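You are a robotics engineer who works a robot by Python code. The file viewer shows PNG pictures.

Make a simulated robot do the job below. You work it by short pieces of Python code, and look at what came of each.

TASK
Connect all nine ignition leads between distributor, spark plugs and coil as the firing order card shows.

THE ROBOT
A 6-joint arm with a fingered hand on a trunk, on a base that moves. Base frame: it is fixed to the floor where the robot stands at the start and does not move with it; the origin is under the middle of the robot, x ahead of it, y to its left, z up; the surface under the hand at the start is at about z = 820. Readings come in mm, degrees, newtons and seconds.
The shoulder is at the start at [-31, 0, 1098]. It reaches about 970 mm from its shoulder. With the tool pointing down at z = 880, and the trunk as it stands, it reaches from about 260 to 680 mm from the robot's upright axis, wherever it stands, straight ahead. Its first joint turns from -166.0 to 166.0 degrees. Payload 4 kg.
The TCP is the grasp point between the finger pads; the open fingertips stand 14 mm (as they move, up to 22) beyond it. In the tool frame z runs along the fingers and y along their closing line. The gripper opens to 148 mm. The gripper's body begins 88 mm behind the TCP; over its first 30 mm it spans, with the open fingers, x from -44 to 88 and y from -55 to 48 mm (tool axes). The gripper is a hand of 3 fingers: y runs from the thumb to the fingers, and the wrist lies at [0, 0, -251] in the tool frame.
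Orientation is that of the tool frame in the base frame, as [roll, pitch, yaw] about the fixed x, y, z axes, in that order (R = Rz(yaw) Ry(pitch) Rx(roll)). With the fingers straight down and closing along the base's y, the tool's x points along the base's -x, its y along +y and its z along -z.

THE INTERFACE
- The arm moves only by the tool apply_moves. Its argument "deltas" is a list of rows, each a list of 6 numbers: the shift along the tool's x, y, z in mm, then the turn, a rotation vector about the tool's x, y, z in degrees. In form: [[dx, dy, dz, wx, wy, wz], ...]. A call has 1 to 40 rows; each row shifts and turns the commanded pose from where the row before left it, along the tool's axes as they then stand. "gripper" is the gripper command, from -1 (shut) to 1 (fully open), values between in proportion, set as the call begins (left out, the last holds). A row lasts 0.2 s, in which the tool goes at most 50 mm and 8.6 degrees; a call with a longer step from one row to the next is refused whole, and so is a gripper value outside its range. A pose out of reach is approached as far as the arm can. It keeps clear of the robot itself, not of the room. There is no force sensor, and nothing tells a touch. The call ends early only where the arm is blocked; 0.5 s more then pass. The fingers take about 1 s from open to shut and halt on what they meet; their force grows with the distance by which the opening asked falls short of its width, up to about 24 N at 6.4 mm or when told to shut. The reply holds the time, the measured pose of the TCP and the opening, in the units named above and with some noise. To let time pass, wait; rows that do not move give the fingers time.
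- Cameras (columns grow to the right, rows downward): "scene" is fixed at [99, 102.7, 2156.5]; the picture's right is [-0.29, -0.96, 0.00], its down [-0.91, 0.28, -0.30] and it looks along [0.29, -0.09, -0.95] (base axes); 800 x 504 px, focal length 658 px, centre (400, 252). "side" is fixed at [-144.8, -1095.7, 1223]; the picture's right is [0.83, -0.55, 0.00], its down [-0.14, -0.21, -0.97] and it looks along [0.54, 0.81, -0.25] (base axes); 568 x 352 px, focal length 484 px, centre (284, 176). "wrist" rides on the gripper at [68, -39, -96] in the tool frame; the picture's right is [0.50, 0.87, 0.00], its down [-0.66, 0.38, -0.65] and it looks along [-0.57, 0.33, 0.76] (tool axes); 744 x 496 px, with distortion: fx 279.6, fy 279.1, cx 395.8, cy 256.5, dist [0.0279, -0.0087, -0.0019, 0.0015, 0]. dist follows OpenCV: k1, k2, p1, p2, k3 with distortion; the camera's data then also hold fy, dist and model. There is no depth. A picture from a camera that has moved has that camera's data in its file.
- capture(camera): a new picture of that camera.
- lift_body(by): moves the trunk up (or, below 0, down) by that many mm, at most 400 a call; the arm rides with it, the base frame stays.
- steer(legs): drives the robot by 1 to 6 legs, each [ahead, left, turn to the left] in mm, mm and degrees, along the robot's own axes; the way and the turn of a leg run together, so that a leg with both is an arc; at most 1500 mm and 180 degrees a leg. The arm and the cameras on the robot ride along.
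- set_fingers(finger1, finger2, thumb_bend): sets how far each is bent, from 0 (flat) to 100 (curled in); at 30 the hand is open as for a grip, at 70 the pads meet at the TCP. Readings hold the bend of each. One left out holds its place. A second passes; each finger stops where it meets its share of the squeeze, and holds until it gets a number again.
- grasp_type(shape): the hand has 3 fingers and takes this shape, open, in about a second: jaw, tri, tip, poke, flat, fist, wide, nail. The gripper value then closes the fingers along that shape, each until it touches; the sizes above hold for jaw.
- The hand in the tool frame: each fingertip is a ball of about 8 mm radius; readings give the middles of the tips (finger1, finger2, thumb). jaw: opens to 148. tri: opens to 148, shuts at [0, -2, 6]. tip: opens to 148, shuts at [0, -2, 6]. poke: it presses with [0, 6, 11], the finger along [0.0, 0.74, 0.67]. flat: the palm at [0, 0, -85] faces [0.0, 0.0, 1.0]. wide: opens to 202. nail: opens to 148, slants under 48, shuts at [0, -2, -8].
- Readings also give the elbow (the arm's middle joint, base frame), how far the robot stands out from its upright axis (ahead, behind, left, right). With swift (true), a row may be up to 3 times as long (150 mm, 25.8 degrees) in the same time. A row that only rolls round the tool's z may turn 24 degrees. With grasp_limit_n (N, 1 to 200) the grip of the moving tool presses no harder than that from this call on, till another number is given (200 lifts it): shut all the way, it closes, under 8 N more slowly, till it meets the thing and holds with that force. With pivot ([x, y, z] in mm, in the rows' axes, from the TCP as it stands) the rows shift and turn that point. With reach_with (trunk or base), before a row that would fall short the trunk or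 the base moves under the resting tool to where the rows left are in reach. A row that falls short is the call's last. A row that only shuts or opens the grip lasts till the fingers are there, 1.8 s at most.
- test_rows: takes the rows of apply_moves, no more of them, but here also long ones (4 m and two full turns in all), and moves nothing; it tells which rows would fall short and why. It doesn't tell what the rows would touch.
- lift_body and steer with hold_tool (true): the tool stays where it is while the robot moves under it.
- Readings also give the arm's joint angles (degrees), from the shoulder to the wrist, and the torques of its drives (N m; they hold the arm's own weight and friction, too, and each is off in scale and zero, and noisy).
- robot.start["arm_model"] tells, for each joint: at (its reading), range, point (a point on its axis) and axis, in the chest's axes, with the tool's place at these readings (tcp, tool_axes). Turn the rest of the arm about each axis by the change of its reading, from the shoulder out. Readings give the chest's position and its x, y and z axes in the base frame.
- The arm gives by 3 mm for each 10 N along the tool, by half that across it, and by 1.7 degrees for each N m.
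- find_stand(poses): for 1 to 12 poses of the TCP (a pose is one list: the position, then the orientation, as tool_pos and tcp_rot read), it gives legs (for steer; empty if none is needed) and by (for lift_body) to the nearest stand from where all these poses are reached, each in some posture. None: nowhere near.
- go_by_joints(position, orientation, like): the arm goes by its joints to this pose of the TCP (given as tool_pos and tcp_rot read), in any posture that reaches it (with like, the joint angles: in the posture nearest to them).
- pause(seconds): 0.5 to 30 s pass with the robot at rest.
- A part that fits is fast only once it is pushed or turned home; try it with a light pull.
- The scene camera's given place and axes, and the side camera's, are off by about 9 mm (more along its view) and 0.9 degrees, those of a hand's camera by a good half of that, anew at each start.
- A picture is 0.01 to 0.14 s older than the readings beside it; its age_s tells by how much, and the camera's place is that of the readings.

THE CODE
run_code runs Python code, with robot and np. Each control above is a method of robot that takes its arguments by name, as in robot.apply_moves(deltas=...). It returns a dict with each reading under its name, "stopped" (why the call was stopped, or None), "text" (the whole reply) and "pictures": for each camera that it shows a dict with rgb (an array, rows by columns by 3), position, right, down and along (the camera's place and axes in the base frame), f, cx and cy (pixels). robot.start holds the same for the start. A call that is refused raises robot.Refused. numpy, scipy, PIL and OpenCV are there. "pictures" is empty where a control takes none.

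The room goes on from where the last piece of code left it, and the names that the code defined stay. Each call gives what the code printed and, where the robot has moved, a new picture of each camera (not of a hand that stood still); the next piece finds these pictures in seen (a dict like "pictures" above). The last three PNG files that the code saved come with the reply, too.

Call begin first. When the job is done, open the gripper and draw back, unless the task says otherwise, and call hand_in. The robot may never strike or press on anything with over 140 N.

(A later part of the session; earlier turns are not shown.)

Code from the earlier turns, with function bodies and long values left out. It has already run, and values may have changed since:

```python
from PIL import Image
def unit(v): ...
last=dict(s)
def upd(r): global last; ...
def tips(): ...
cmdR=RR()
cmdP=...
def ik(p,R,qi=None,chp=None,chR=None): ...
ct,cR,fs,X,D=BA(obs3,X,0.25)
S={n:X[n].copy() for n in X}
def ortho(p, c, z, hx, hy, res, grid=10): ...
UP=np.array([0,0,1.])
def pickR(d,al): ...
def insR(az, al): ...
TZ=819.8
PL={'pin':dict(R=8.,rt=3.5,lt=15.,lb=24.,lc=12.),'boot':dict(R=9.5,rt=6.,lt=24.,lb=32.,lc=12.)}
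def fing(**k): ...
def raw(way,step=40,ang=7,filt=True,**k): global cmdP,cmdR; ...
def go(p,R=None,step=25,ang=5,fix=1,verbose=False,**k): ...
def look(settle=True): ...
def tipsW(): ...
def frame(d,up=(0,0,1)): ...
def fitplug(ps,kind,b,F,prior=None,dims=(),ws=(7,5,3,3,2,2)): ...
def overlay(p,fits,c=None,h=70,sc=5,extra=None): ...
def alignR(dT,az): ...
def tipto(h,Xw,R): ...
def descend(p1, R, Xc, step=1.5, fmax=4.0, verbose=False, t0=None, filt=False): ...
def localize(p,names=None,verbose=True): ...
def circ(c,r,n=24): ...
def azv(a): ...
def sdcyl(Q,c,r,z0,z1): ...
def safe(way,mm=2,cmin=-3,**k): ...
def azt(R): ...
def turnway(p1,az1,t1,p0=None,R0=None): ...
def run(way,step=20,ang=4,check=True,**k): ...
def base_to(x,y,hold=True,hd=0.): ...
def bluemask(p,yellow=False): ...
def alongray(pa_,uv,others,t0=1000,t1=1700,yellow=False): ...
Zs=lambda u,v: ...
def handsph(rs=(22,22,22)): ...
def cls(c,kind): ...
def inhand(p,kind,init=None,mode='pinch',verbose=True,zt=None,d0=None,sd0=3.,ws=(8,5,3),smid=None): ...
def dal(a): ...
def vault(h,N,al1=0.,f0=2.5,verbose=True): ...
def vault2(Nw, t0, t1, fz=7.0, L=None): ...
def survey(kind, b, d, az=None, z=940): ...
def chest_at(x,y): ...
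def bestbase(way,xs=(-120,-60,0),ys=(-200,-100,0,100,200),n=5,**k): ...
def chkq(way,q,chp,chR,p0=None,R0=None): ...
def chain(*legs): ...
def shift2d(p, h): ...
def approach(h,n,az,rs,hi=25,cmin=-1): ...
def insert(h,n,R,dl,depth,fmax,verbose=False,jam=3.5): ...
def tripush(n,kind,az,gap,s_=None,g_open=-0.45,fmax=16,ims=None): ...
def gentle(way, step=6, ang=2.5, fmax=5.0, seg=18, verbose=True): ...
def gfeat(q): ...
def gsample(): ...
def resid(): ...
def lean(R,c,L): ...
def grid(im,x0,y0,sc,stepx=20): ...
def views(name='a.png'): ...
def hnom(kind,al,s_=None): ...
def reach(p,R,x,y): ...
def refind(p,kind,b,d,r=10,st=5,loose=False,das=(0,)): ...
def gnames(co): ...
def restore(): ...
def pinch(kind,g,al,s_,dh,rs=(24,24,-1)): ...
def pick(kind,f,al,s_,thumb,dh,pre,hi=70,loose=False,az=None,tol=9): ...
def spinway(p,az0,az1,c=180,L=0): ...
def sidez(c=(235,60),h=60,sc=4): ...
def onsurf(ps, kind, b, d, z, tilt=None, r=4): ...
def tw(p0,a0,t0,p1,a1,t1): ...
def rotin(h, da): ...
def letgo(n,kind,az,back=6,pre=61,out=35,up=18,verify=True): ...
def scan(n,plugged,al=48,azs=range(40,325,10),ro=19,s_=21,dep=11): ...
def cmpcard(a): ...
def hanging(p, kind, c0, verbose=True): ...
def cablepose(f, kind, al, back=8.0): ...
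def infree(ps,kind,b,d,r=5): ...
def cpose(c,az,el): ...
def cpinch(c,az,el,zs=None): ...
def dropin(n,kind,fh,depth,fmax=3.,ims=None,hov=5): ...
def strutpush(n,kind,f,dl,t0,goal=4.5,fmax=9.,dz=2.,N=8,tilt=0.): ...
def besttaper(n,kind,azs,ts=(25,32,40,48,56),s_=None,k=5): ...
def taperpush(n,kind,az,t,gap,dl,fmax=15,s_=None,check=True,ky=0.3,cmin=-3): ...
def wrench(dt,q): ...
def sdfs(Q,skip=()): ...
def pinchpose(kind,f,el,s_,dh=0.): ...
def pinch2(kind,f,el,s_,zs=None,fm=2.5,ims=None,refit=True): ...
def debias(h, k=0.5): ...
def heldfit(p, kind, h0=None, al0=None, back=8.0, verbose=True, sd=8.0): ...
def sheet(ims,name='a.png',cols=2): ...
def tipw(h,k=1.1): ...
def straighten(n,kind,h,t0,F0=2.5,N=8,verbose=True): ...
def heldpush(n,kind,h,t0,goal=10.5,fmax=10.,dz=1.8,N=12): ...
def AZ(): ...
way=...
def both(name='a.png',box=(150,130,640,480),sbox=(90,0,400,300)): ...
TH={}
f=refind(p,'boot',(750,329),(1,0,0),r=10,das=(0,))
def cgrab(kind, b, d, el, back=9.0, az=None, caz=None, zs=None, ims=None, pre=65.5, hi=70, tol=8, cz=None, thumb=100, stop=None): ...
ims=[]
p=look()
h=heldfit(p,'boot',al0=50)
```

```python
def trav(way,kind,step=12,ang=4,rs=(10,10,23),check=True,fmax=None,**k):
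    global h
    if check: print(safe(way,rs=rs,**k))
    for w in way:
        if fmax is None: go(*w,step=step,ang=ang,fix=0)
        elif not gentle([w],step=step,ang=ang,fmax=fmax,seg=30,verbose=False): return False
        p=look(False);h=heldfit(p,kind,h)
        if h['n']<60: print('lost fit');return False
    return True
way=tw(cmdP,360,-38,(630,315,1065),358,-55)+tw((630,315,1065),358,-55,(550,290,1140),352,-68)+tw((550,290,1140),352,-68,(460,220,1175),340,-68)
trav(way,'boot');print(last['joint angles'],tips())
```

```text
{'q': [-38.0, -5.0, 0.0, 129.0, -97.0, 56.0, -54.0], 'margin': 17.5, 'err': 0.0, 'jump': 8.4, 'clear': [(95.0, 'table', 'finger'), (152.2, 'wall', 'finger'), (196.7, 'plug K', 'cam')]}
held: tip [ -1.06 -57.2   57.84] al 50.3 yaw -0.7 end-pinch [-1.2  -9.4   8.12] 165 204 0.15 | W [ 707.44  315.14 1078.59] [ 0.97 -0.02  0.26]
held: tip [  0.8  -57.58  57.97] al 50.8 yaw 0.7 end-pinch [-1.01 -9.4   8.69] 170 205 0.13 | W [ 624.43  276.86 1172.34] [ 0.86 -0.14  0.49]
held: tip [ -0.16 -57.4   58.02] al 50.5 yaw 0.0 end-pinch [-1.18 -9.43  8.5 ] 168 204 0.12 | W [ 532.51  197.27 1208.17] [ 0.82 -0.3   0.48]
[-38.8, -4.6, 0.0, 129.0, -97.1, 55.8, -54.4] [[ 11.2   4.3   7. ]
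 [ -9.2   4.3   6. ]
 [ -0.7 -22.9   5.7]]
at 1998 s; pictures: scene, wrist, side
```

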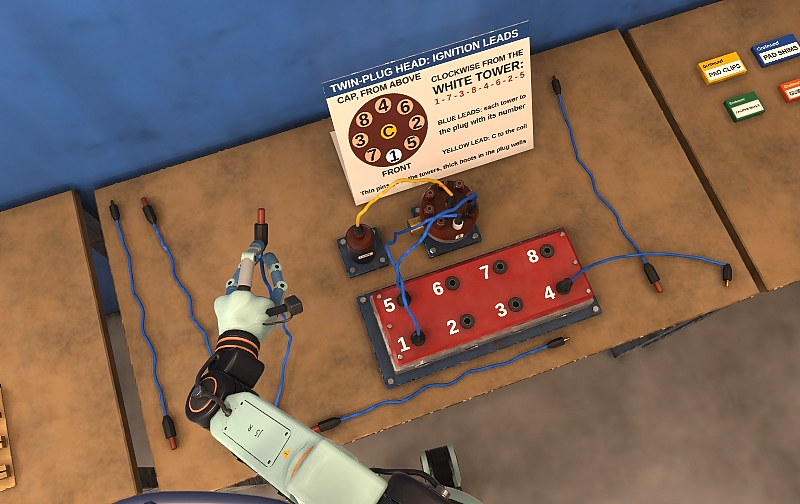

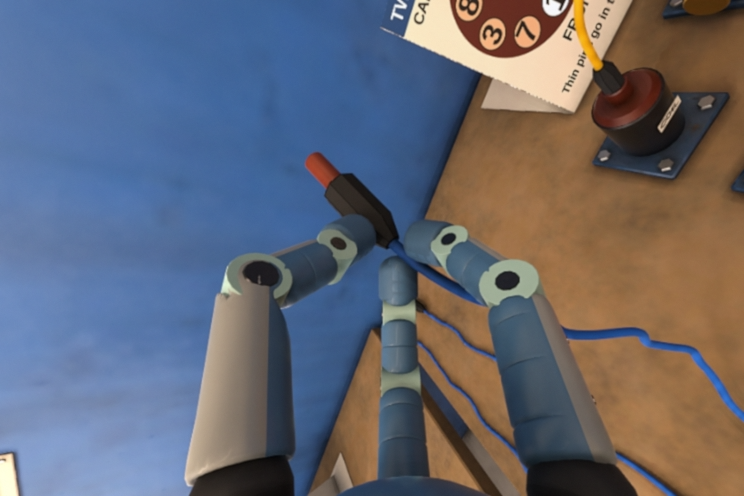

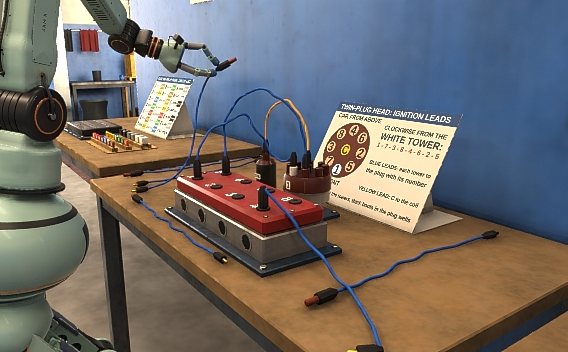

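```python
def legs(*L):
    way=[];p_=cmdP;a_=AZ();t_=azt(cmdR)[1]
    for p1,a1,t1 in L: way+=tw(p_,a_,t_,p1,a1,t1);p_,a_,t_=p1,a1,t1
    return way
R=insR(262,50.5);pe=tipto(h,S['w6']+[0,0,25],R);print(pe)
way=legs(((350,150,1180),320,-45),((275,55,1130),295,-10),((280,-50,1075),275,25),(pe,262,50.5),(pe-[0,0,50],262,50.5))
print(bestbase(way,xs=(-100,-170,-240),ys=(-250,-150,-50,50,150),n=8))
```

```text
[ 398.42 -102.35 1030.9 ]
[(28, -170, -150, [14.0, 38.0, 0.0, 83.0, 56.0, 72.0, -126.0]), (28, -240, -150, [13.0, 48.0, 0.0, 61.0, 54.0, 77.0, -116.0]), (26, -100, -150, [16.0, 30.0, 0.0, 99.0, 58.0, 68.0, -134.0]), (26, -170, -50, [23.0, 43.0, 0.0, 73.0, 52.0, 81.0, -127.0]), (25, -240, -50, [21.0, 55.0, 0.0, 48.0, 52.0, 87.0, -116.0]), (24, -100, -50, [26.0, 34.0, 0.0, 91.0, 53.0, 77.0, -136.0]), (22, -100, 50, [35.0, 42.0, 0.0, 77.0, 48.0, 87.0, -136.0]), (22, -100, -250, [5.0, 27.0, 0.0, 104.0, 64.0, 60.0, -132.0])]
at 1998 s; pictures: none, as the robot has not moved
```

```python
base_to(-150,-130)
way=legs(((350,150,1180),320,-45),((275,55,1130),295,-10),((280,-50,1075),275,25))
trav(way,'boot');print(last['joint angles'],tips())
```

```text
base [-150.8, -133.3, -0.4] None []
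{'q': [3.0, 9.0, 0.0, 102.0, 28.0, 66.0, -111.0], 'margin': 34.6, 'err': 0.0, 'jump': 7.4, 'clear': [(96.2, 'plug w1', 'finger'), (130.8, 'head', 'finger'), (137.8, 'plug w5', 'finger')]}
held: tip [ -5.68 -57.13  57.8 ] al 50.2 yaw -4.0 end-pinch [-2.05 -8.97  8.06] 161 200 0.19 | W [ 415.5   103.73 1180.01] [ 0.81 -0.58  0.09]
held: tip [ -2.95 -57.66  57.73] al 51.0 yaw -1.6 end-pinch [-2.17 -8.79  8.62] 134 202 0.22 | W [ 362.27   41.43 1132.29] [ 0.62 -0.76 -0.2 ]
held: tip [  0.83 -57.84  57.86] al 51.0 yaw 1.0 end-pinch [-1.53 -8.96  8.75] 151 205 0.26 | W [ 303.41   -6.21 1080.95] [ 0.35 -0.8  -0.49]
held: tip [  5.03 -57.15  58.56] al 50.3 yaw 4.3 end-pinch [-1.23 -8.97  8.88] 158 208 0.21 | W [ 284.7   -47.65 1036.96] [ 0.1  -0.67 -0.73]
held: tip [  9.86 -65.76  44.67] al 62.4 yaw 7.8 end-pinch [ -0.5  -10.09   7.01] 173 234 0.23 | W [ 274.89  -90.   1006.91] [-0.08 -0.62 -0.78]
[2.0, 9.4, 0.0, 101.7, 27.3, 66.3, -109.9] [[ 11.2   4.3   7. ]
 [ -8.9   3.2   6.1]
 [ -0.6 -20.4   2.9]]
at 2016 s; pictures: scene, wrist, side
```

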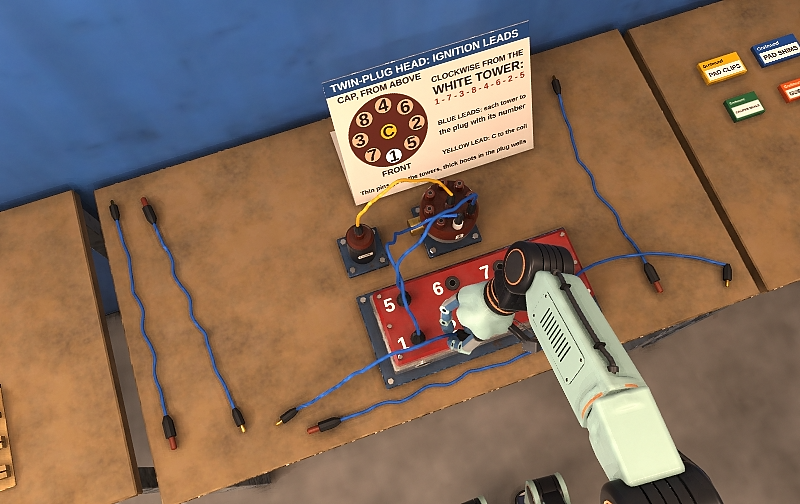

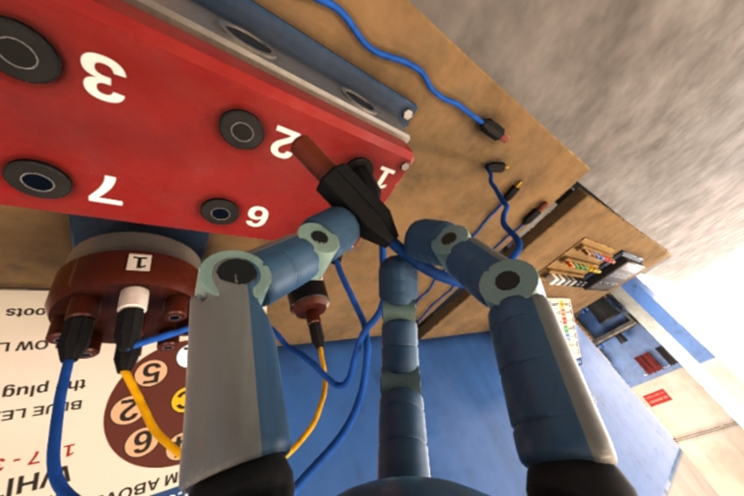

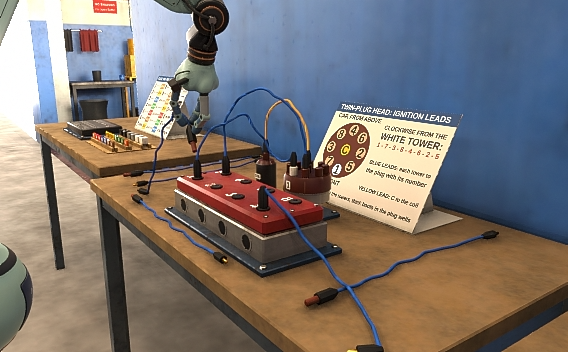

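```python
way=legs(((282,-52,1072),272,-12),((295,-130,1055),275,-20),((300,-185,1045),277,-22))
trav(way,'boot',step=10);print(last['joint angles'],tips())
```

```text
{'q': [-6.0, 11.0, 0.0, 104.0, -27.0, 59.0, -77.0], 'margin': 43.2, 'err': 0.0, 'jump': 7.4, 'clear': [(92.3, 'plug w1', 'finger'), (103.1, 'plug w4', 'finger'), (108.6, 'head', 'finger')]}
held: tip [  3.91 -56.24  60.56] al 48.4 yaw 3.1 end-pinch [-1.21 -9.05  9.16] 159 203 0.22 | W [ 281.11 -100.07 1008.  ] [-0.01 -0.67 -0.74]
held: tip [ -8.9  -56.51  58.36] al 48.4 yaw -7.1 end-pinch [ -1.48 -10.08   7.4 ] 147 194 0.20 | W [ 292.65 -118.7  1026.24] [ 0.15 -0.86 -0.49]
held: tip [ -3.94 -56.94  58.07] al 48.0 yaw -3.9 end-pinch [ -1.14 -10.38   6.19] 144 198 0.18 | W [ 304.87 -201.96 1020.34] [ 0.15 -0.91 -0.38]
held: tip [ -2.68 -56.72  58.52] al 48.0 yaw -2.8 end-pinch [ -1.17 -10.05   6.66] 146 200 0.22 | W [ 311.16 -258.75 1012.66] [ 0.17 -0.93 -0.34]
[-6.0, 10.8, 0.0, 104.2, -27.4, 58.6, -76.5] [[ 11.2   4.3   7. ]
 [ -7.5   2.9   6.3]
 [  0.7 -22.9   5.6]]
at 2029 s; pictures: scene, wrist, side
```

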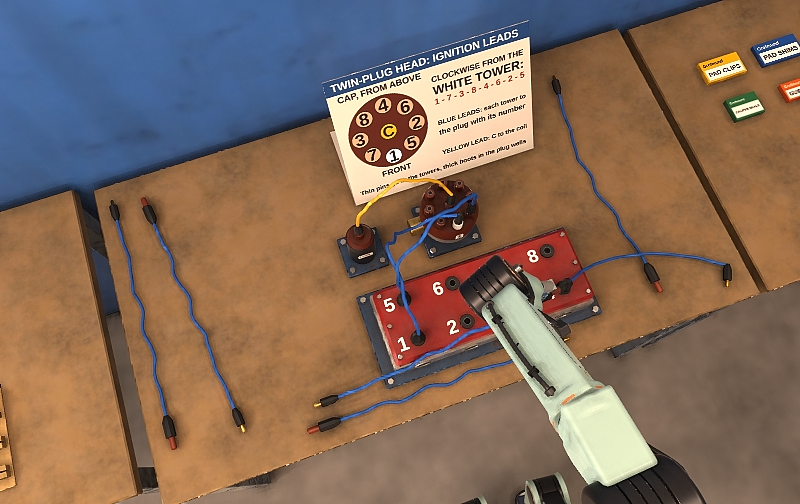

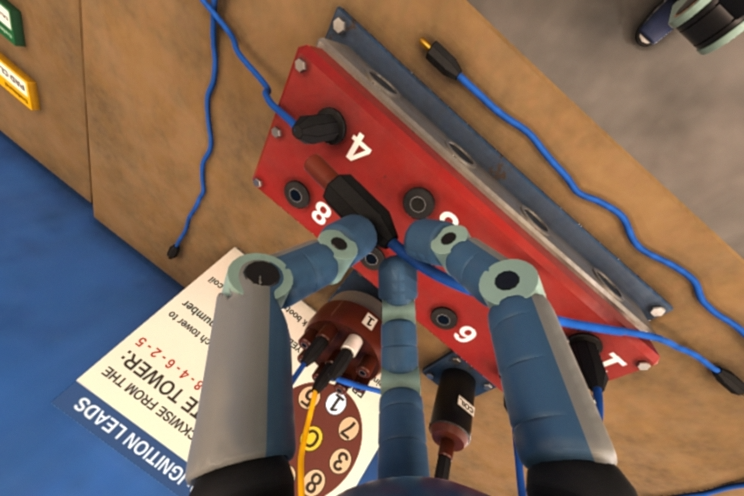

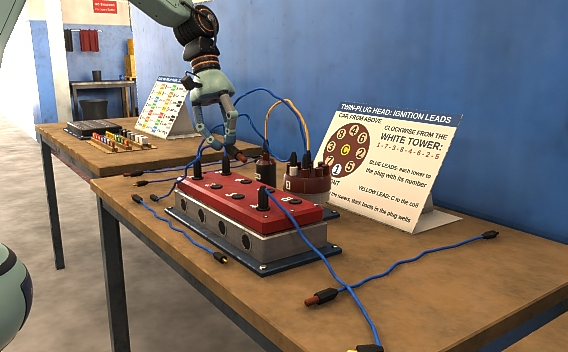

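```python
way=legs(((340,-160,1025),278,0),((370,-130,1020),280,20),((390,-108,1022),280,36))
trav(way,'boot',step=8,ang=3);print(last['joint angles'],tips())
```

```text
{'q': [11.0, 34.0, 0.0, 74.0, 35.0, 81.0, -123.0], 'margin': 34.3, 'err': 0.0, 'jump': 9.4, 'clear': [(74.6, 'head', 'finger'), (94.5, 'plug T1', 'finger'), (98.8, 'plug w4', 'cam')]}
held: tip [ -6.36 -57.08  57.67] al 48.9 yaw -5.3 end-pinch [-1.96 -9.9   6.68] 143 198 0.21 | W [ 354.7  -216.77  966.86] [ 0.2  -0.73 -0.65]
held: tip [  2.03 -59.69  55.95] al 52.8 yaw 1.7 end-pinch [-1.88 -9.36  8.43] 153 210 0.22 | W [ 375.15 -166.54  947.99] [ 0.06 -0.54 -0.84]
held: tip [ -5.53 -58.39  56.98] al 51.1 yaw -3.9 end-pinch [-2.75 -9.44  7.9 ] 135 201 0.22 | W [ 399.08 -121.25  941.09] [ 0.11 -0.24 -0.96]
[11.5, 34.2, 0.0, 74.1, 35.6, 80.4, -123.5] [[ 11.2   4.3   7. ]
 [ -7.5   2.9   6.3]
 [  0.2 -18.1   6.4]]
at 2038 s; pictures: scene, wrist, side
```

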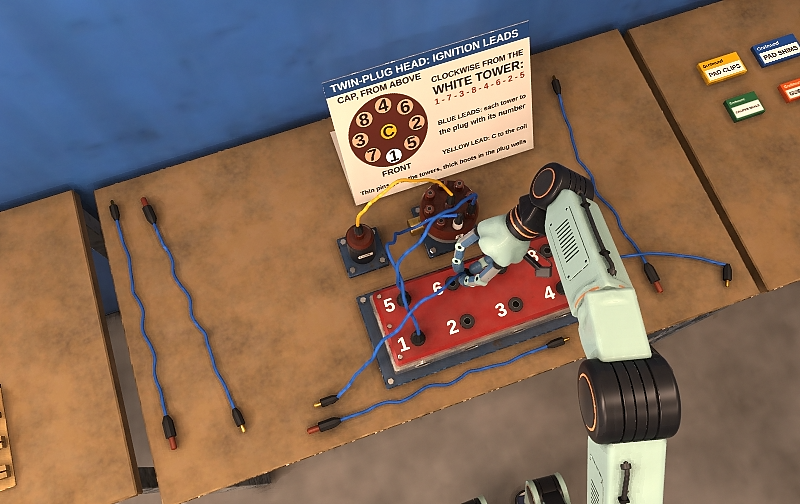

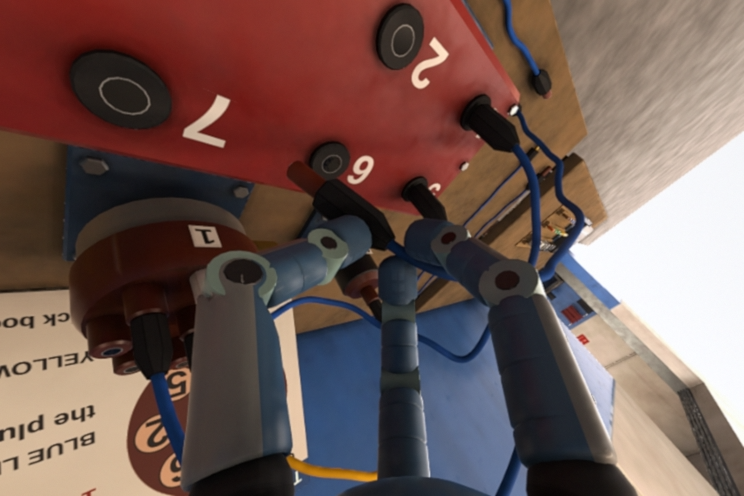

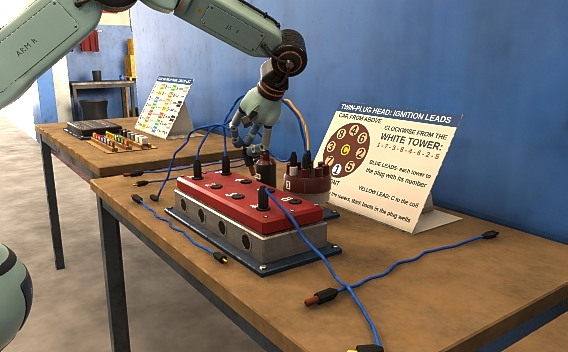

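```python
def servo(n,kind,az,hov=(12,7,4),rs=(10,10,23),align=True,cmin=-2,ims=None):
    global h
    dl=np.zeros(3)
    for i,z in enumerate(hov):
        R=alignR(h['d'],az) if align and (i<2 or np.linalg.norm((cmdR@h['d'])[:2])>0.06) else cmdR.copy()
        tip=h['tip']-unit(h['tip']-ct)*1.1;pp=S[n]-dl+[0,0,z]-R@tip
        safe([(pp,R)],rs=rs,cmin=cmin);go(pp,R,step=4 if i==0 else 2,ang=2,fix=1 if i else 0)
        p=look();h=heldfit(p,kind,h,verbose=False);dl=localize(p,verbose=False)
        print('tip',(tipw(h)-S[n]+dl).round(1),'d',(cmdR@h['d'])[:2].round(2),'al %.1f yaw %.1f'%(h['al'],h['yaw']),h['n'],'dl',dl.round(1),'t %.0f'%azt(cmdR)[1])
    if ims is not None:
        g=dict(h);g['b']=p['tp']+p['tR']@h['b'];g['F']=p['tR']@h['F'];g['d']=g['F'][:,2]
        ims.append(overlay(p,g,h=60,sc=5,extra=circ(S[n]-dl,4 if kind=='pin' else 7)))
    return dl
ims=[];dl=servo('w6','boot',280,ims=ims);sheet(ims,'a.png',1)
```

```text
tip [ 4.4  2.3 13.2] d [0.09 0.06] al 48.6 yaw -9.8 120 dl [-0.4 -0.2 -0.3] t 51
tip [  0.2 -12.4   8.2] d [-0.01 -0.21] al 60.7 yaw -6.9 163 dl [0. 0. 0.] t 49
tip [5.1 5.8 4.8] d [0.07 0.11] al 55.3 yaw -12.2 118 dl [ 0.3 -0.1 -0. ] t 61
at 2055 s; pictures: scene, wrist, side, a.png
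```

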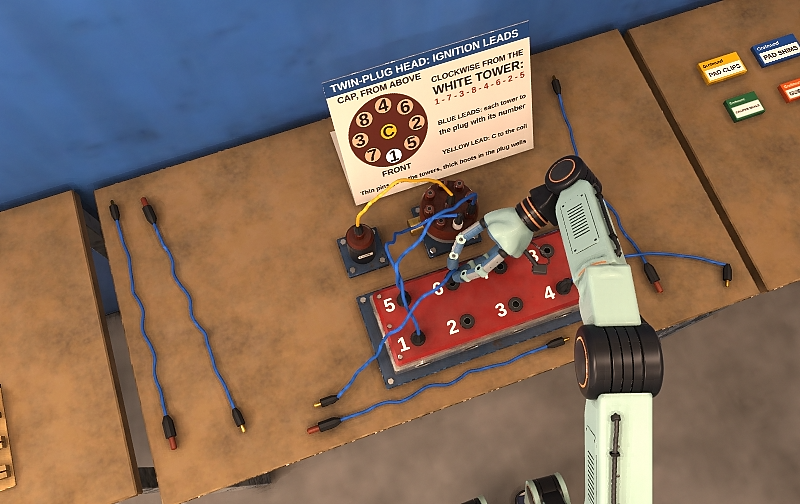

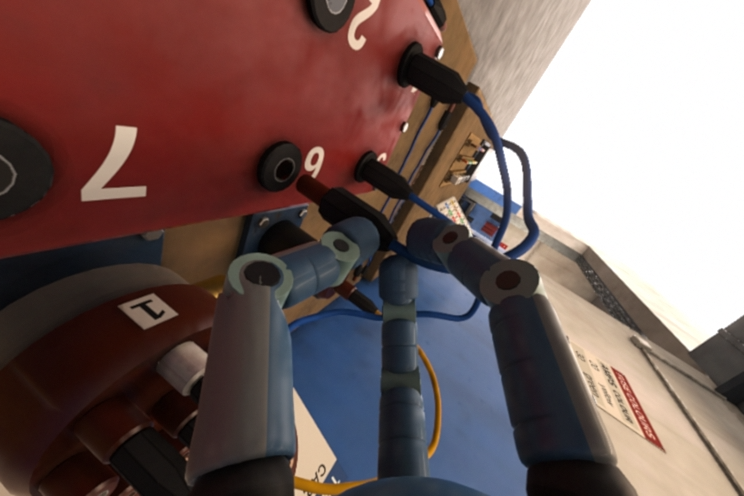

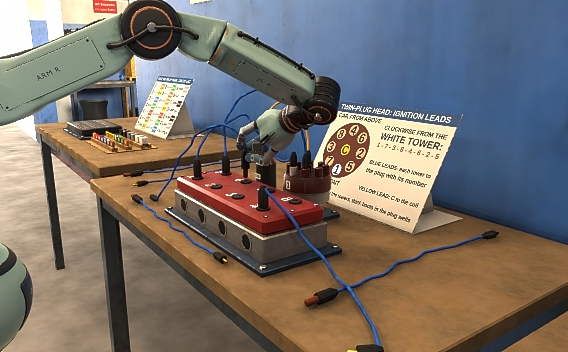

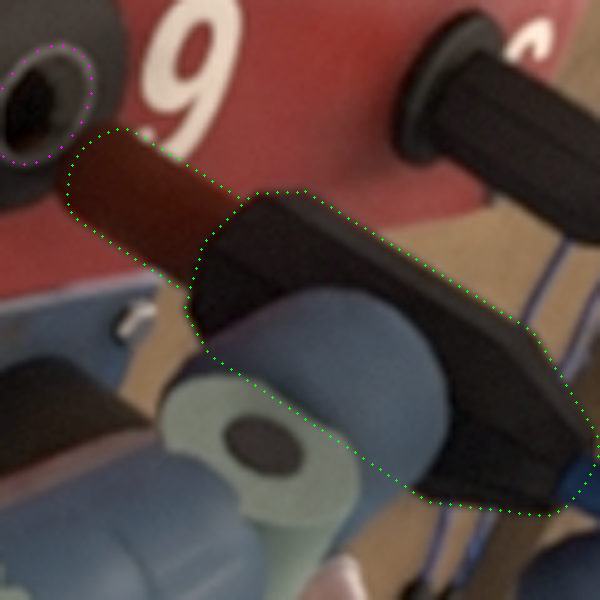

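```python
print(tips());ims=[];dl=servo('w6','boot',280,hov=(5,4,3),align=False,ims=ims);sheet(ims,'a.png',1);print(tips())
```

```text
[[ 12.7   5.4   8.2]
 [ -7.5   3.6   5.2]
 [ -0.3 -32.1   7. ]]
tip [ -1.3 -15.3  11.9] d [0.05 0.12] al 54.0 yaw -10.9 36 dl [0. 0. 0.] t 61
tip [ 4.2 -5.4  2.6] d [ 0.13 -0.01] al 62.6 yaw -14.2 44 dl [0. 0. 0.] t 61
tip [ 8.  -1.5  0.7] d [ 0.27 -0.14] al 72.2 yaw -21.2 41 dl [0. 0. 0.] t 61
[[  8.7   3.6   7.6]
 [ -6.1   1.3   5.4]
 [  0.2 -22.9   6. ]]
at 2065 s; pictures: scene, wrist, side, a.png
```

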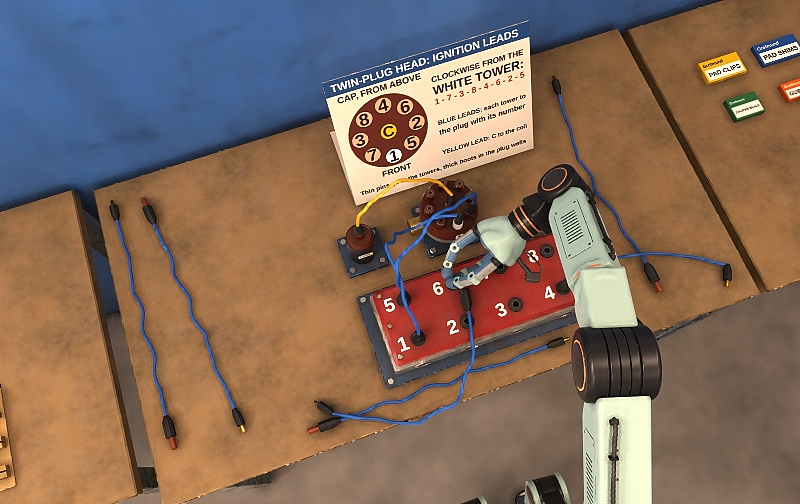

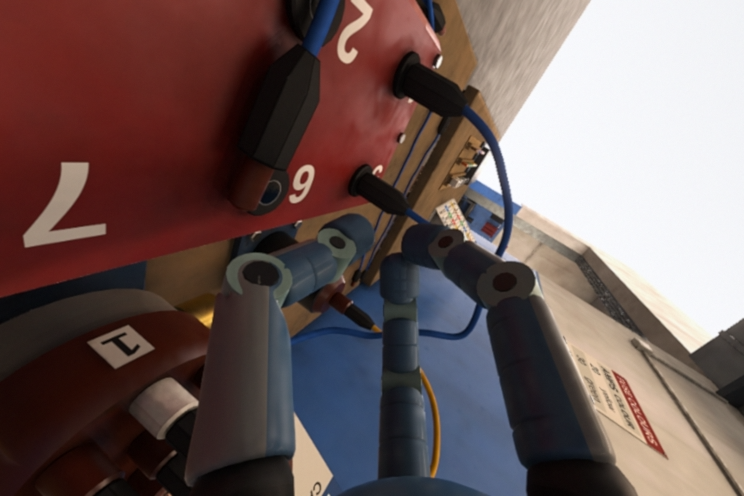

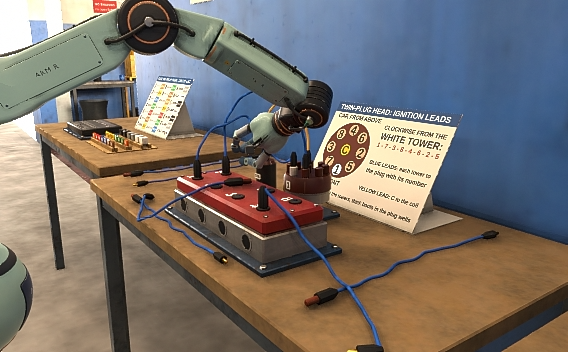

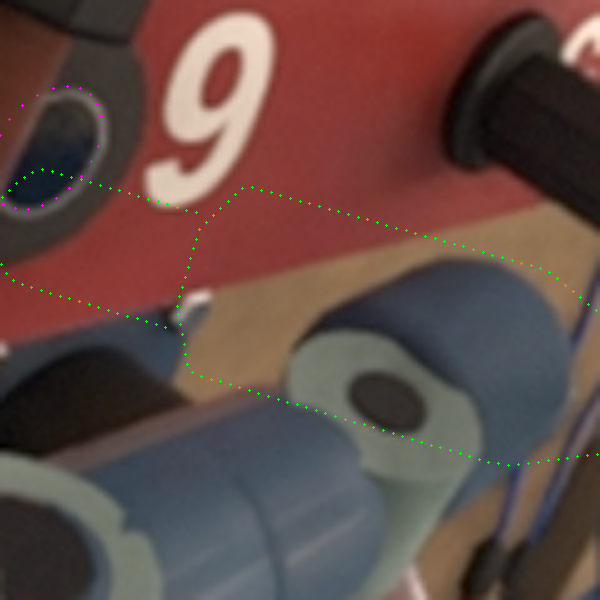

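```python
fing(finger1=60,finger2=60,thumb_bend=56)
print(gentle([(cmdP+[-15,-35,25],None)],step=6))
way=legs(((350,-125,1040),290,20),((350,-115,1020),335,-25));print(safe(way,rs=(26,26,34)));print(gentle(way,step=10,ang=4,seg=30))
p=look();Image.fromarray(ortho(p,(350,-100),930,90,110,0.25)).save('a.png')
```

```text
bend [61.0, 61.0, 57.0] tips [[21.9, 12.6, 6.0], [-21.7, 12.9, 6.0], [0.1, -32.4, 6.7]]
felt [0.7, 0.8, 0.7]
True
{'q': [-9.0, 9.0, 0.0, 112.0, -29.0, 32.0, -124.0], 'margin': 18.8, 'err': 0.0, 'jump': 7.6, 'clear': [(66.1, 'plug w4', 'cam'), (67.9, 'head', 'finger'), (77.2, 'plug w1', 'finger')]}
felt [0.9, 0.9, 0.8, 0.9, 0.8, 0.8, 0.8, 0.7, 0.8, 0.6, 0.1, 0.4, 0.5, 0.4]
True
at 2081 s; pictures: scene, wrist, side, a.png
```

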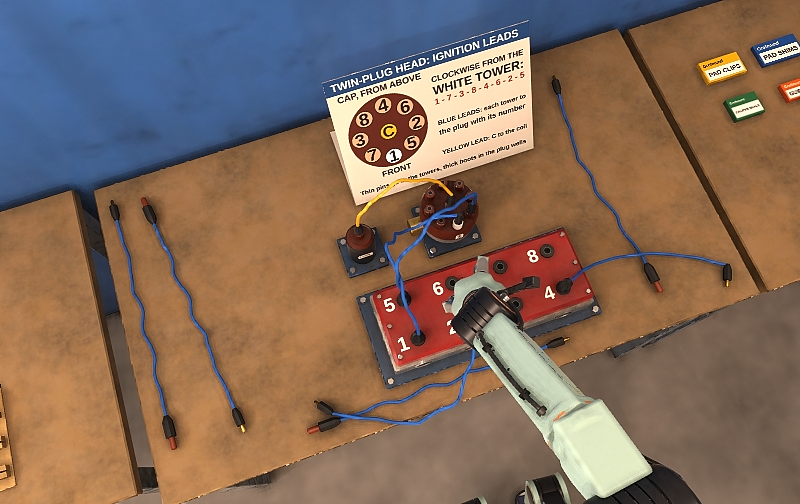

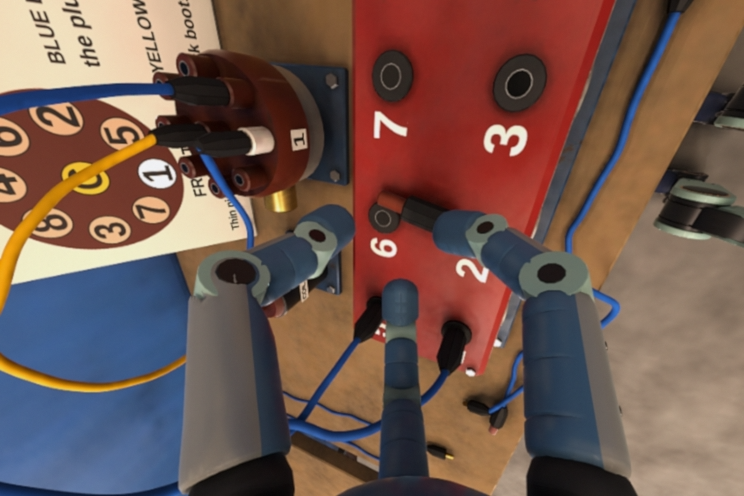

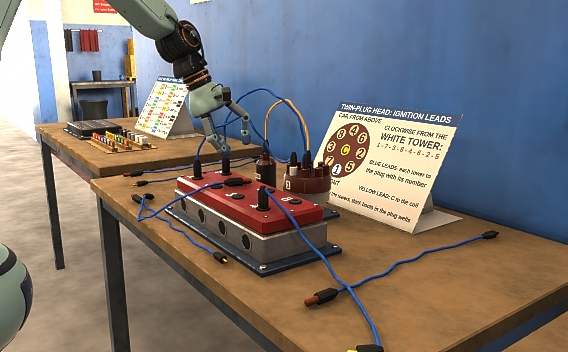

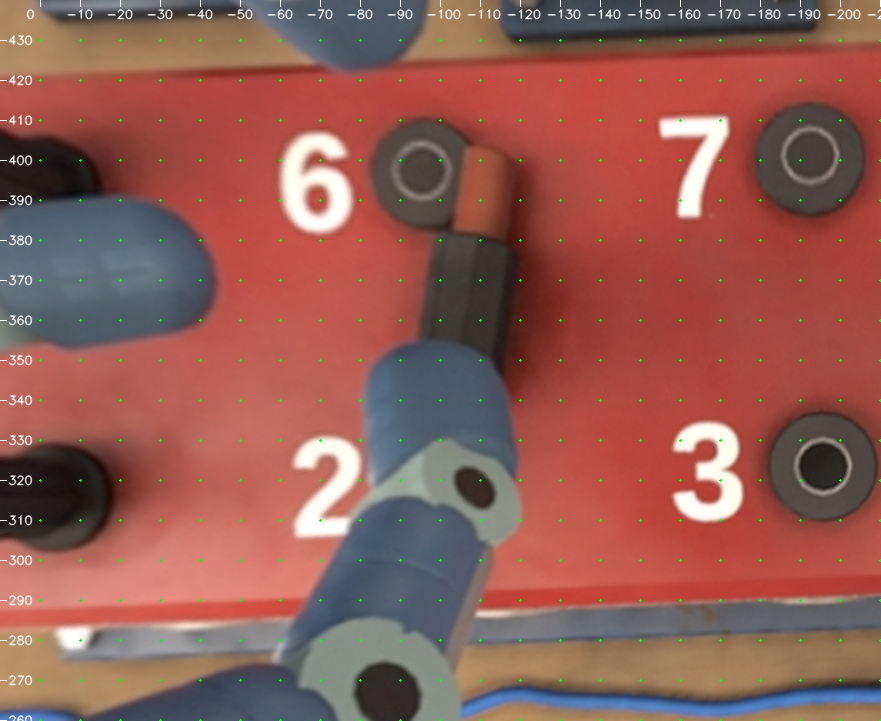

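```python
CZ=920.6
def bpose(kind,f,al,s_,dh):
    m=PL[kind];R=pickR(f['d'],al);c=f['b']-f['d']*s_+[0,0,dh];r=(m['R']+8)/0.866
    return c-R@np.array([0,0.5*r,6]),R
def bgrab(kind,f,zs,al=42,s_=22,thumb=58,dh=1.0,pre=60,az=None,hi=55,ims=None,tol=8):
    pp,Rp=bpose(kind,f,al,s_,dh);a,t=azt(Rp);az=a if az is None else az
    if (last['bend'][2]>75)!=(thumb>75): fing(finger1=50,finger2=50);fing(thumb_bend=thumb);upd(robot.pause(seconds=0.5))
    fing(finger1=pre,finger2=pre,thumb_bend=thumb);rs=(26,26,31)
    way=legs((pp+[0,0,hi],az,t))+[(pp+[0,0,26],Rp)];print(safe(way+[(pp+[0,0,3],Rp)],rs=rs,cmin=-3))
    for w in way[:-1]: go(*w,step=15,ang=5,fix=0)
    assert gentle(way[-1:],step=8,seg=25,fmax=3.5,verbose=False);go(pp+[0,0,17],Rp,step=3,fix=1);p=look()
    g=onsurf(p,kind,f['b'],f['d'],zs,np.degrees(np.arcsin(f['d'][2])),r=4)
    if ims is not None: ims.append(overlay(p,g,c=(410,255),h=70,sc=4))
    if np.linalg.norm(g['b']-f['b'])>tol or g['d']@f['d']<0.975 or g['n']<45:
        if ims: sheet(ims,'a.png',1)
        raise RuntimeError('plug not where expected')
    pp,Rp=bpose(kind,g,al,s_,dh)
    go(pp+[0,0,11],Rp,step=2,ang=1.5,fix=0);go(pp+[0,0,9],Rp,step=2,fix=0);go(pp+[0,0,7],Rp,step=2,fix=0)
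    ok,F=descend(pp,Rp,pp,step=1.2,fmax=3.);print('down',ok,F,'left %.1f'%(cmdP[2]-pp[2]))
    if cmdP[2]-pp[2]>2.6: raise RuntimeError('stopped high')
    fing(finger1=70,finger2=70);T=tips();print('gap %.1f'%np.linalg.norm(T[0]-T[1]),'height',tipsW()[:,2]-zs);return g
f=onsurf(p,'boot',(381.5,-109,930),azv(352),CZ,0)
ims=[];g=bgrab('boot',f,CZ,ims=ims)
p=look(False);h=inhand(p,'boot',mode='two');ims.append(overlay(h['q'],h,c=(410,255),h=70,sc=4));sheet(ims)
```

```text
fit [ 379.68 -109.21  929.4 ] [ 0.99 -0.14 -0.01] az -8.2 tilt -0.4 roll 8 105 149 0.17
bend [60.0, 60.0, 57.0] tips [[22.9, 12.7, 5.7], [-23.1, 12.5, 6.0], [0.1, -32.4, 6.7]]
Traceback (most recent call last):
  File "code210", line 23, in <module>
    ims=[];g=bgrab('boot',f,CZ,ims=ims)
             ~~~~~^^^^^^^^^^^^^^^^^^^^^
  File "code210", line 9, in bgrab
    way=legs((pp+[0,0,hi],az,t))+[(pp+[0,0,26],Rp)];print(safe(way+[(pp+[0,0,3],Rp)],rs=rs,cmin=-3))
                                                          ~~~~^^^^^^^^^^^^^^^^^^^^^^^^^^^^^^^^^^^^^
  File "code54", line 53, in safe
    if c['margin']<mm or c['err']>1 or c['jump']>35 or c['clear'][0][0]<cmin: raise RuntimeError('unsafe '+str(c))
                                                                              ^^^^^^^^^^^^^^^^^^^^^^^^^^^^^^^^^^^^
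RuntimeError: unsafe {'q': [-9.0, 17.0, 0.0, 132.0, -151.0, 28.0, -16.0], 'margin': 13.5, 'err': 0.0, 'jump': 39.0, 'clear': [(2.4, 'head', 'finger'), (37.0, 'plug w1', 'finger'), (72.6, 'plug w5', 'finger')]}
at 2082 s; pictures: scene, wrist, side
```

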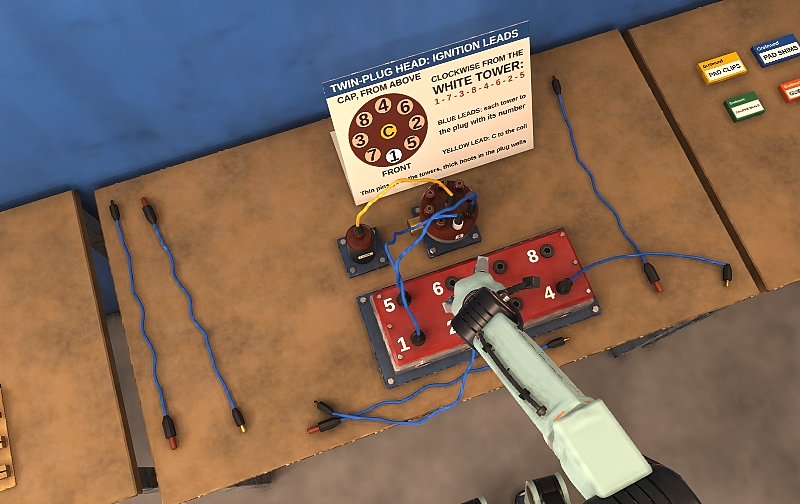

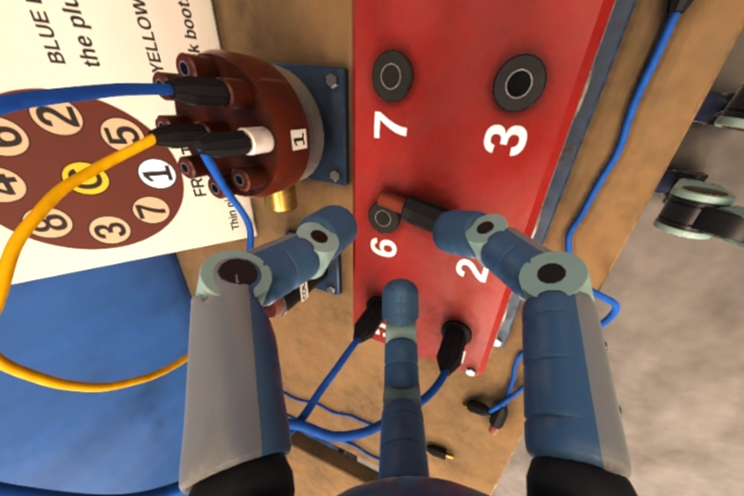

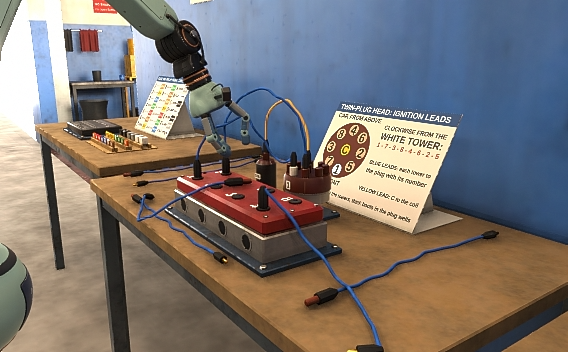

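```python
pp,Rp=bpose('boot',f,42,22,1.0);a,t=azt(Rp);hn=hnom('boot',42);pe=tipto(hn,S['w6']+[0,0,10],insR(272,42))
way=legs((pp+[0,0,55],a,t),(pp,a,t),((360,-130,965),335,-35),((355,-150,985),300,-10),((385,-120,990),280,20),(pe,272,42),(pe-[0,0,35],272,42))
for o in bestbase(way,xs=(-150,-220,-280),ys=(-400,-300,-200,-100),n=8):
    c1,cR_=chest_at(o[1],o[2]);q_=ik(cmdP,cmdR,None,c1,cR_)[0];print(o,chkq(way,q_,c1,cR_))
```

```text
(39, -220, -400, [-11.0, 51.0, 0.0, 57.0, 45.0, 64.0, -102.0]) {'q': [-11.0, 51.0, 0.0, 57.0, 45.0, 64.0, -102.0], 'margin': 40.598565475295686, 'err': 0.04294245540240353, 'jump': 21.426405589607967}
(37, -150, -400, [-13.0, 40.0, 0.0, 80.0, 50.0, 55.0, -111.0]) {'q': [-13.0, 40.0, 0.0, 80.0, 50.0, 55.0, -111.0], 'margin': 37.565790875314406, 'err': 0.042735733820287655, 'jump': 20.321436268359818}
(35, -220, -300, [-3.0, 49.0, 0.0, 62.0, 46.0, 68.0, -110.0]) {'q': [-3.0, 49.0, 0.0, 62.0, 46.0, 68.0, -110.0], 'margin': 37.764550300650015, 'err': 0.041180008740983765, 'jump': 27.95026269798977}
(25, -150, -300, [-3.0, 38.0, 0.0, 84.0, 50.0, 61.0, -119.0]) {'q': [-3.0, 38.0, 0.0, 84.0, 50.0, 61.0, -119.0], 'margin': 25.41797244224483, 'err': 0.03666418936868548, 'jump': 25.481607736154587}
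(15, -220, -200, [6.0, 50.0, 0.0, 60.0, 44.0, 75.0, -116.0]) {'q': [6.0, 50.0, 0.0, 60.0, 44.0, 75.0, -116.0], 'margin': 30.20170349247043, 'err': 0.040651557632184095, 'jump': 40.45154852141448}
(7, -150, -200, [7.0, 39.0, 0.0, 82.0, 47.0, 67.0, -125.0]) {'q': [7.0, 39.0, 0.0, 82.0, 47.0, 67.0, -125.0], 'margin': 17.317808843388292, 'err': 0.046395136158186766, 'jump': 35.690273192470514}
(-1, -280, -200, [6.0, 68.0, 0.0, 23.0, 42.0, 88.0, -102.0]) {'q': [6.0, 68.0, 0.0, 23.0, 42.0, 88.0, -102.0], 'margin': 14.947352619710845, 'err': 0.02781041747792348, 'jump': 41.306107503994866}
(-25, -150, -100, [17.0, 42.0, 0.0, 77.0, 44.0, 75.0, -129.0]) {'q': [17.0, 42.0, 0.0, 77.0, 44.0, 75.0, -129.0], 'margin': 3.2131297372479537, 'err': 0.04127423944342032, 'jump': 53.52667236311146}
at 2082 s; pictures: none, as the robot has not moved
```

```python
base_to(-200,-400);go(cmdP+[0,0,-5],None,fix=1);p=look();dl=localize(p)
ims=[];g=bgrab('boot',f,CZ,ims=ims)
p=look(False);h=inhand(p,'boot',mode='two');ims.append(overlay(h['q'],h,c=(410,255),h=70,sc=4));sheet(ims)
```

```text
base [-194.1, -404.6, 0.6] None []
rings [('w3', [-0.3, 0.6]), ('w6', [-0.1, 0.8]), ('w7', [-0.1, 0.8])] -> true minus believed [ 0.26 -0.65 -0.23]
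bend [60.0, 60.0, 57.0] tips [[22.9, 12.7, 5.7], [-23.1, 12.5, 6.0], [0.1, -32.4, 6.7]]
{'q': [-39.0, 33.0, 0.0, 101.0, -91.0, 37.0, -56.0], 'margin': 45.6, 'err': 0.0, 'jump': 15.4, 'clear': [(2.4, 'head', 'finger'), (37.0, 'plug w1', 'finger'), (72.6, 'plug w5', 'finger')]}
fit [ 380.44 -109.58  928.77] [ 0.99 -0.14 -0.02] az -8.1 tilt -1.3 roll 17 140 195 0.16
down False [-1.43  0.48  4.1 ] left 0.0
bend [62.0, 65.0, 57.0] tips [[18.9, 8.7, 8.7], [-12.5, 5.3, 10.5], [0.1, -32.1, 6.0]]
gap 31.6 height [ 8.94 10.26 41.06]
in hand: tip [  2.4  -13.22  49.83] al 24.5 yaw -0.7 s 21.3 off [0.2 1.6 0.7] n 79 194 rms 0.20 tipd [16.2, 15.5, 35.5] | W [ 406.07 -115.67  918.35] [ 0.95 -0.12 -0.3 ]
at 2104 s; pictures: scene, wrist, side, a.png
```

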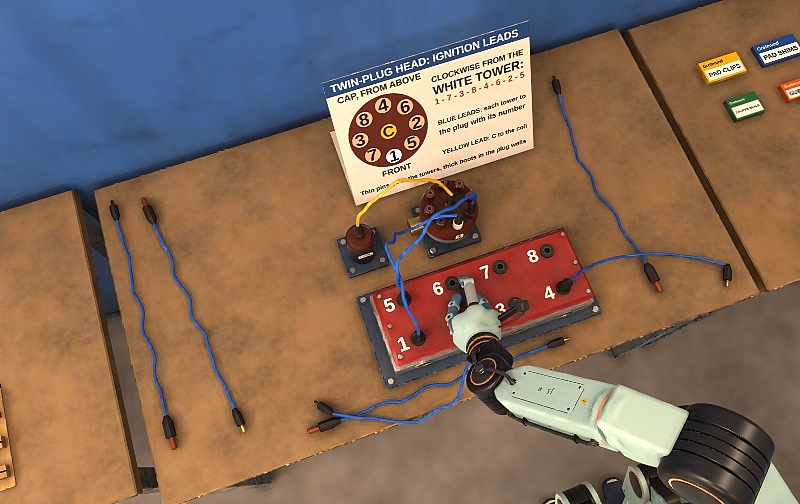

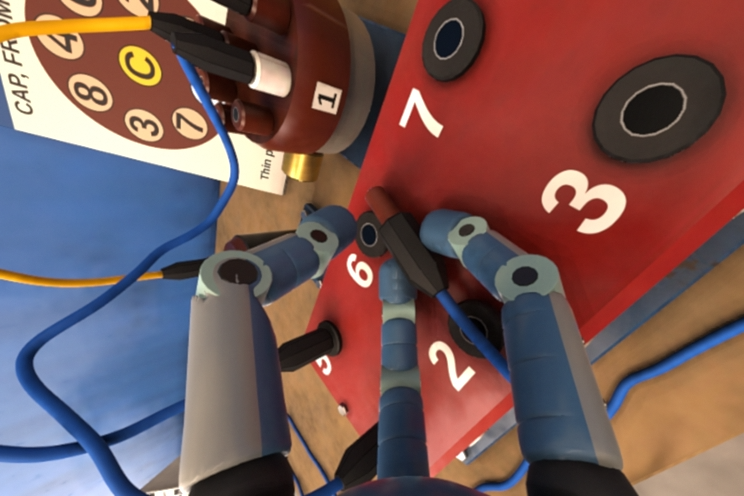

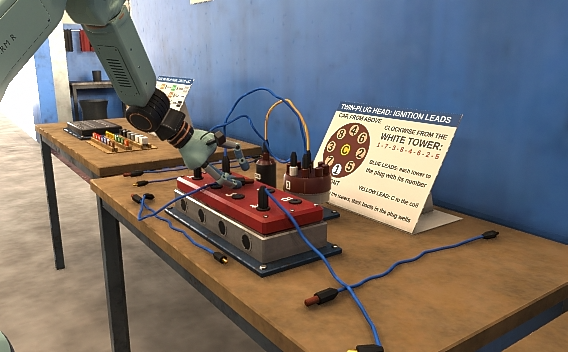

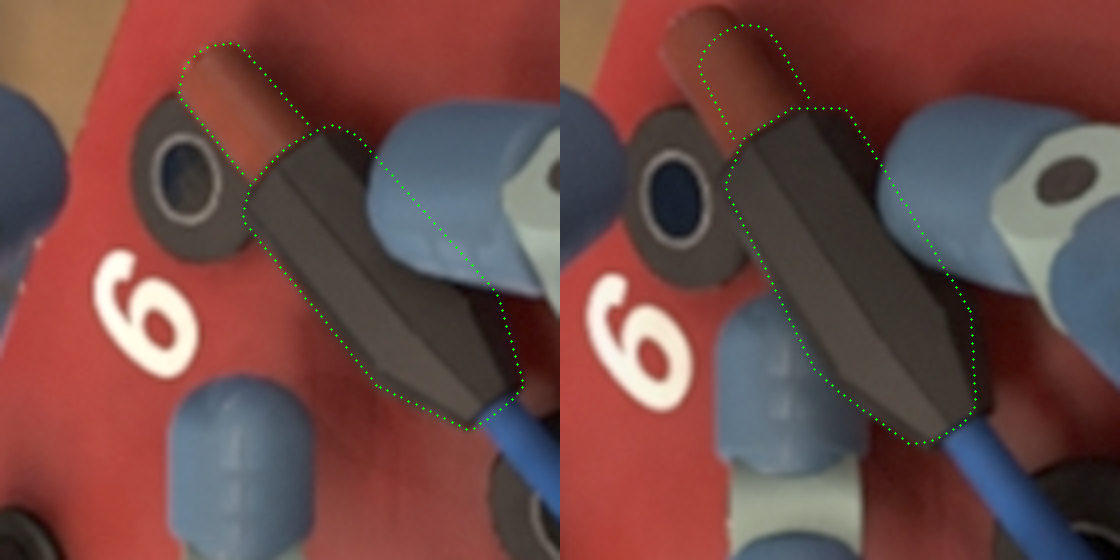

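```python
p=look(False)
best=None
for da in (-10,-5,0,5):
    for tl in (-10,0,8):
        d_=unit(azv(352+da)+UP*np.tan(np.radians(tl)))
        for dz in (0,4):
          for dy in (-4,0):
            try: f2=fitplug(p,'boot',g['b']+[0,dy,dz],frame(d_),lambda b,F:[0.],ws=(8,5,3,2))
            except Exception as e: continue
            if best is None or f2['n']-30*f2['rms']>best['n']-30*best['rms']: best=f2
print(best['b'],best['d'],best['n'],best['N'],best['rms']);TW=tipsW();print(TW)
for t_ in TW[:2]:
    v=t_-best['b'];s=-v@best['d'];print('s',s,'off',v+best['d']*s,np.linalg.norm(v+best['d']*s))
Image.fromarray(overlay(p,best,c=(410,245),h=70,sc=6)).save('a.png')
```

```text
[ 383.81 -113.72  929.36] [ 0.97 -0.23 -0.05] 134 211 0.1547884553529182
[[ 358.93 -125.59  929.54]
 [ 366.95  -95.02  930.86]
 [ 386.63 -110.57  961.66]]
s 21.527268220370757 off [ -3.94 -16.74  -0.91] 17.22011779975515
s 20.698117245588858 off [ 3.28 14.02  0.45] 14.40567518027153
at 2104 s; pictures: a.png
```

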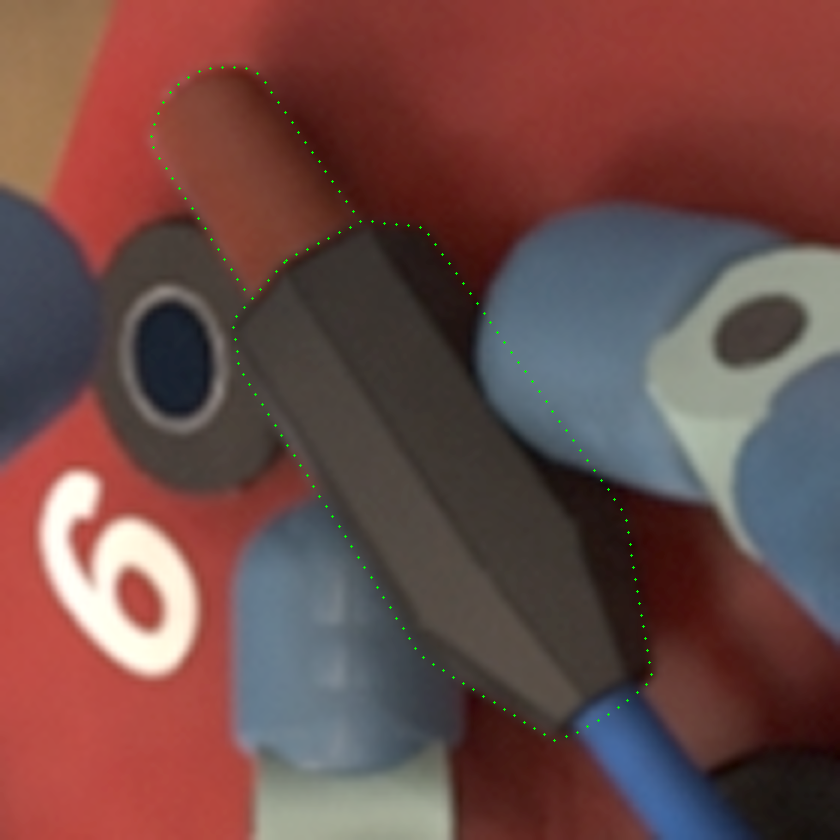

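```python
go(cmdP+[0,0,4],None,step=1.5,fix=0);fing(thumb_bend=68);go(cmdP+[0,0,12],None,step=3,fix=0)
p=look();h=inhand(p,'boot',mode='two',d0=dal(40),sd0=10);print(tips());Image.fromarray(overlay(h['q'],h,c=(400,245),h=70,sc=5)).save('a.png')
```

```text
bend [62.0, 65.0, 68.0] tips [[19.4, 10.3, 10.2], [-11.9, 6.3, 9.7], [0.0, -12.6, 6.1]]
in hand: tip [  5.72 -21.4   43.56] al 41.0 yaw 4.4 s 21.2 off [1.5 0.3 0.1] n 134 214 rms 0.20 tipd [17.3, 14.3, 17.7] | W [ 406.26 -118.54  944.08] [ 0.98 -0.22 -0.02]
[[ 19.4  10.3  10.2]
 [-11.9   6.3   9.7]
 [ -0.1 -11.9   6.1]]
at 2107 s; pictures: scene, wrist, side, a.png
```

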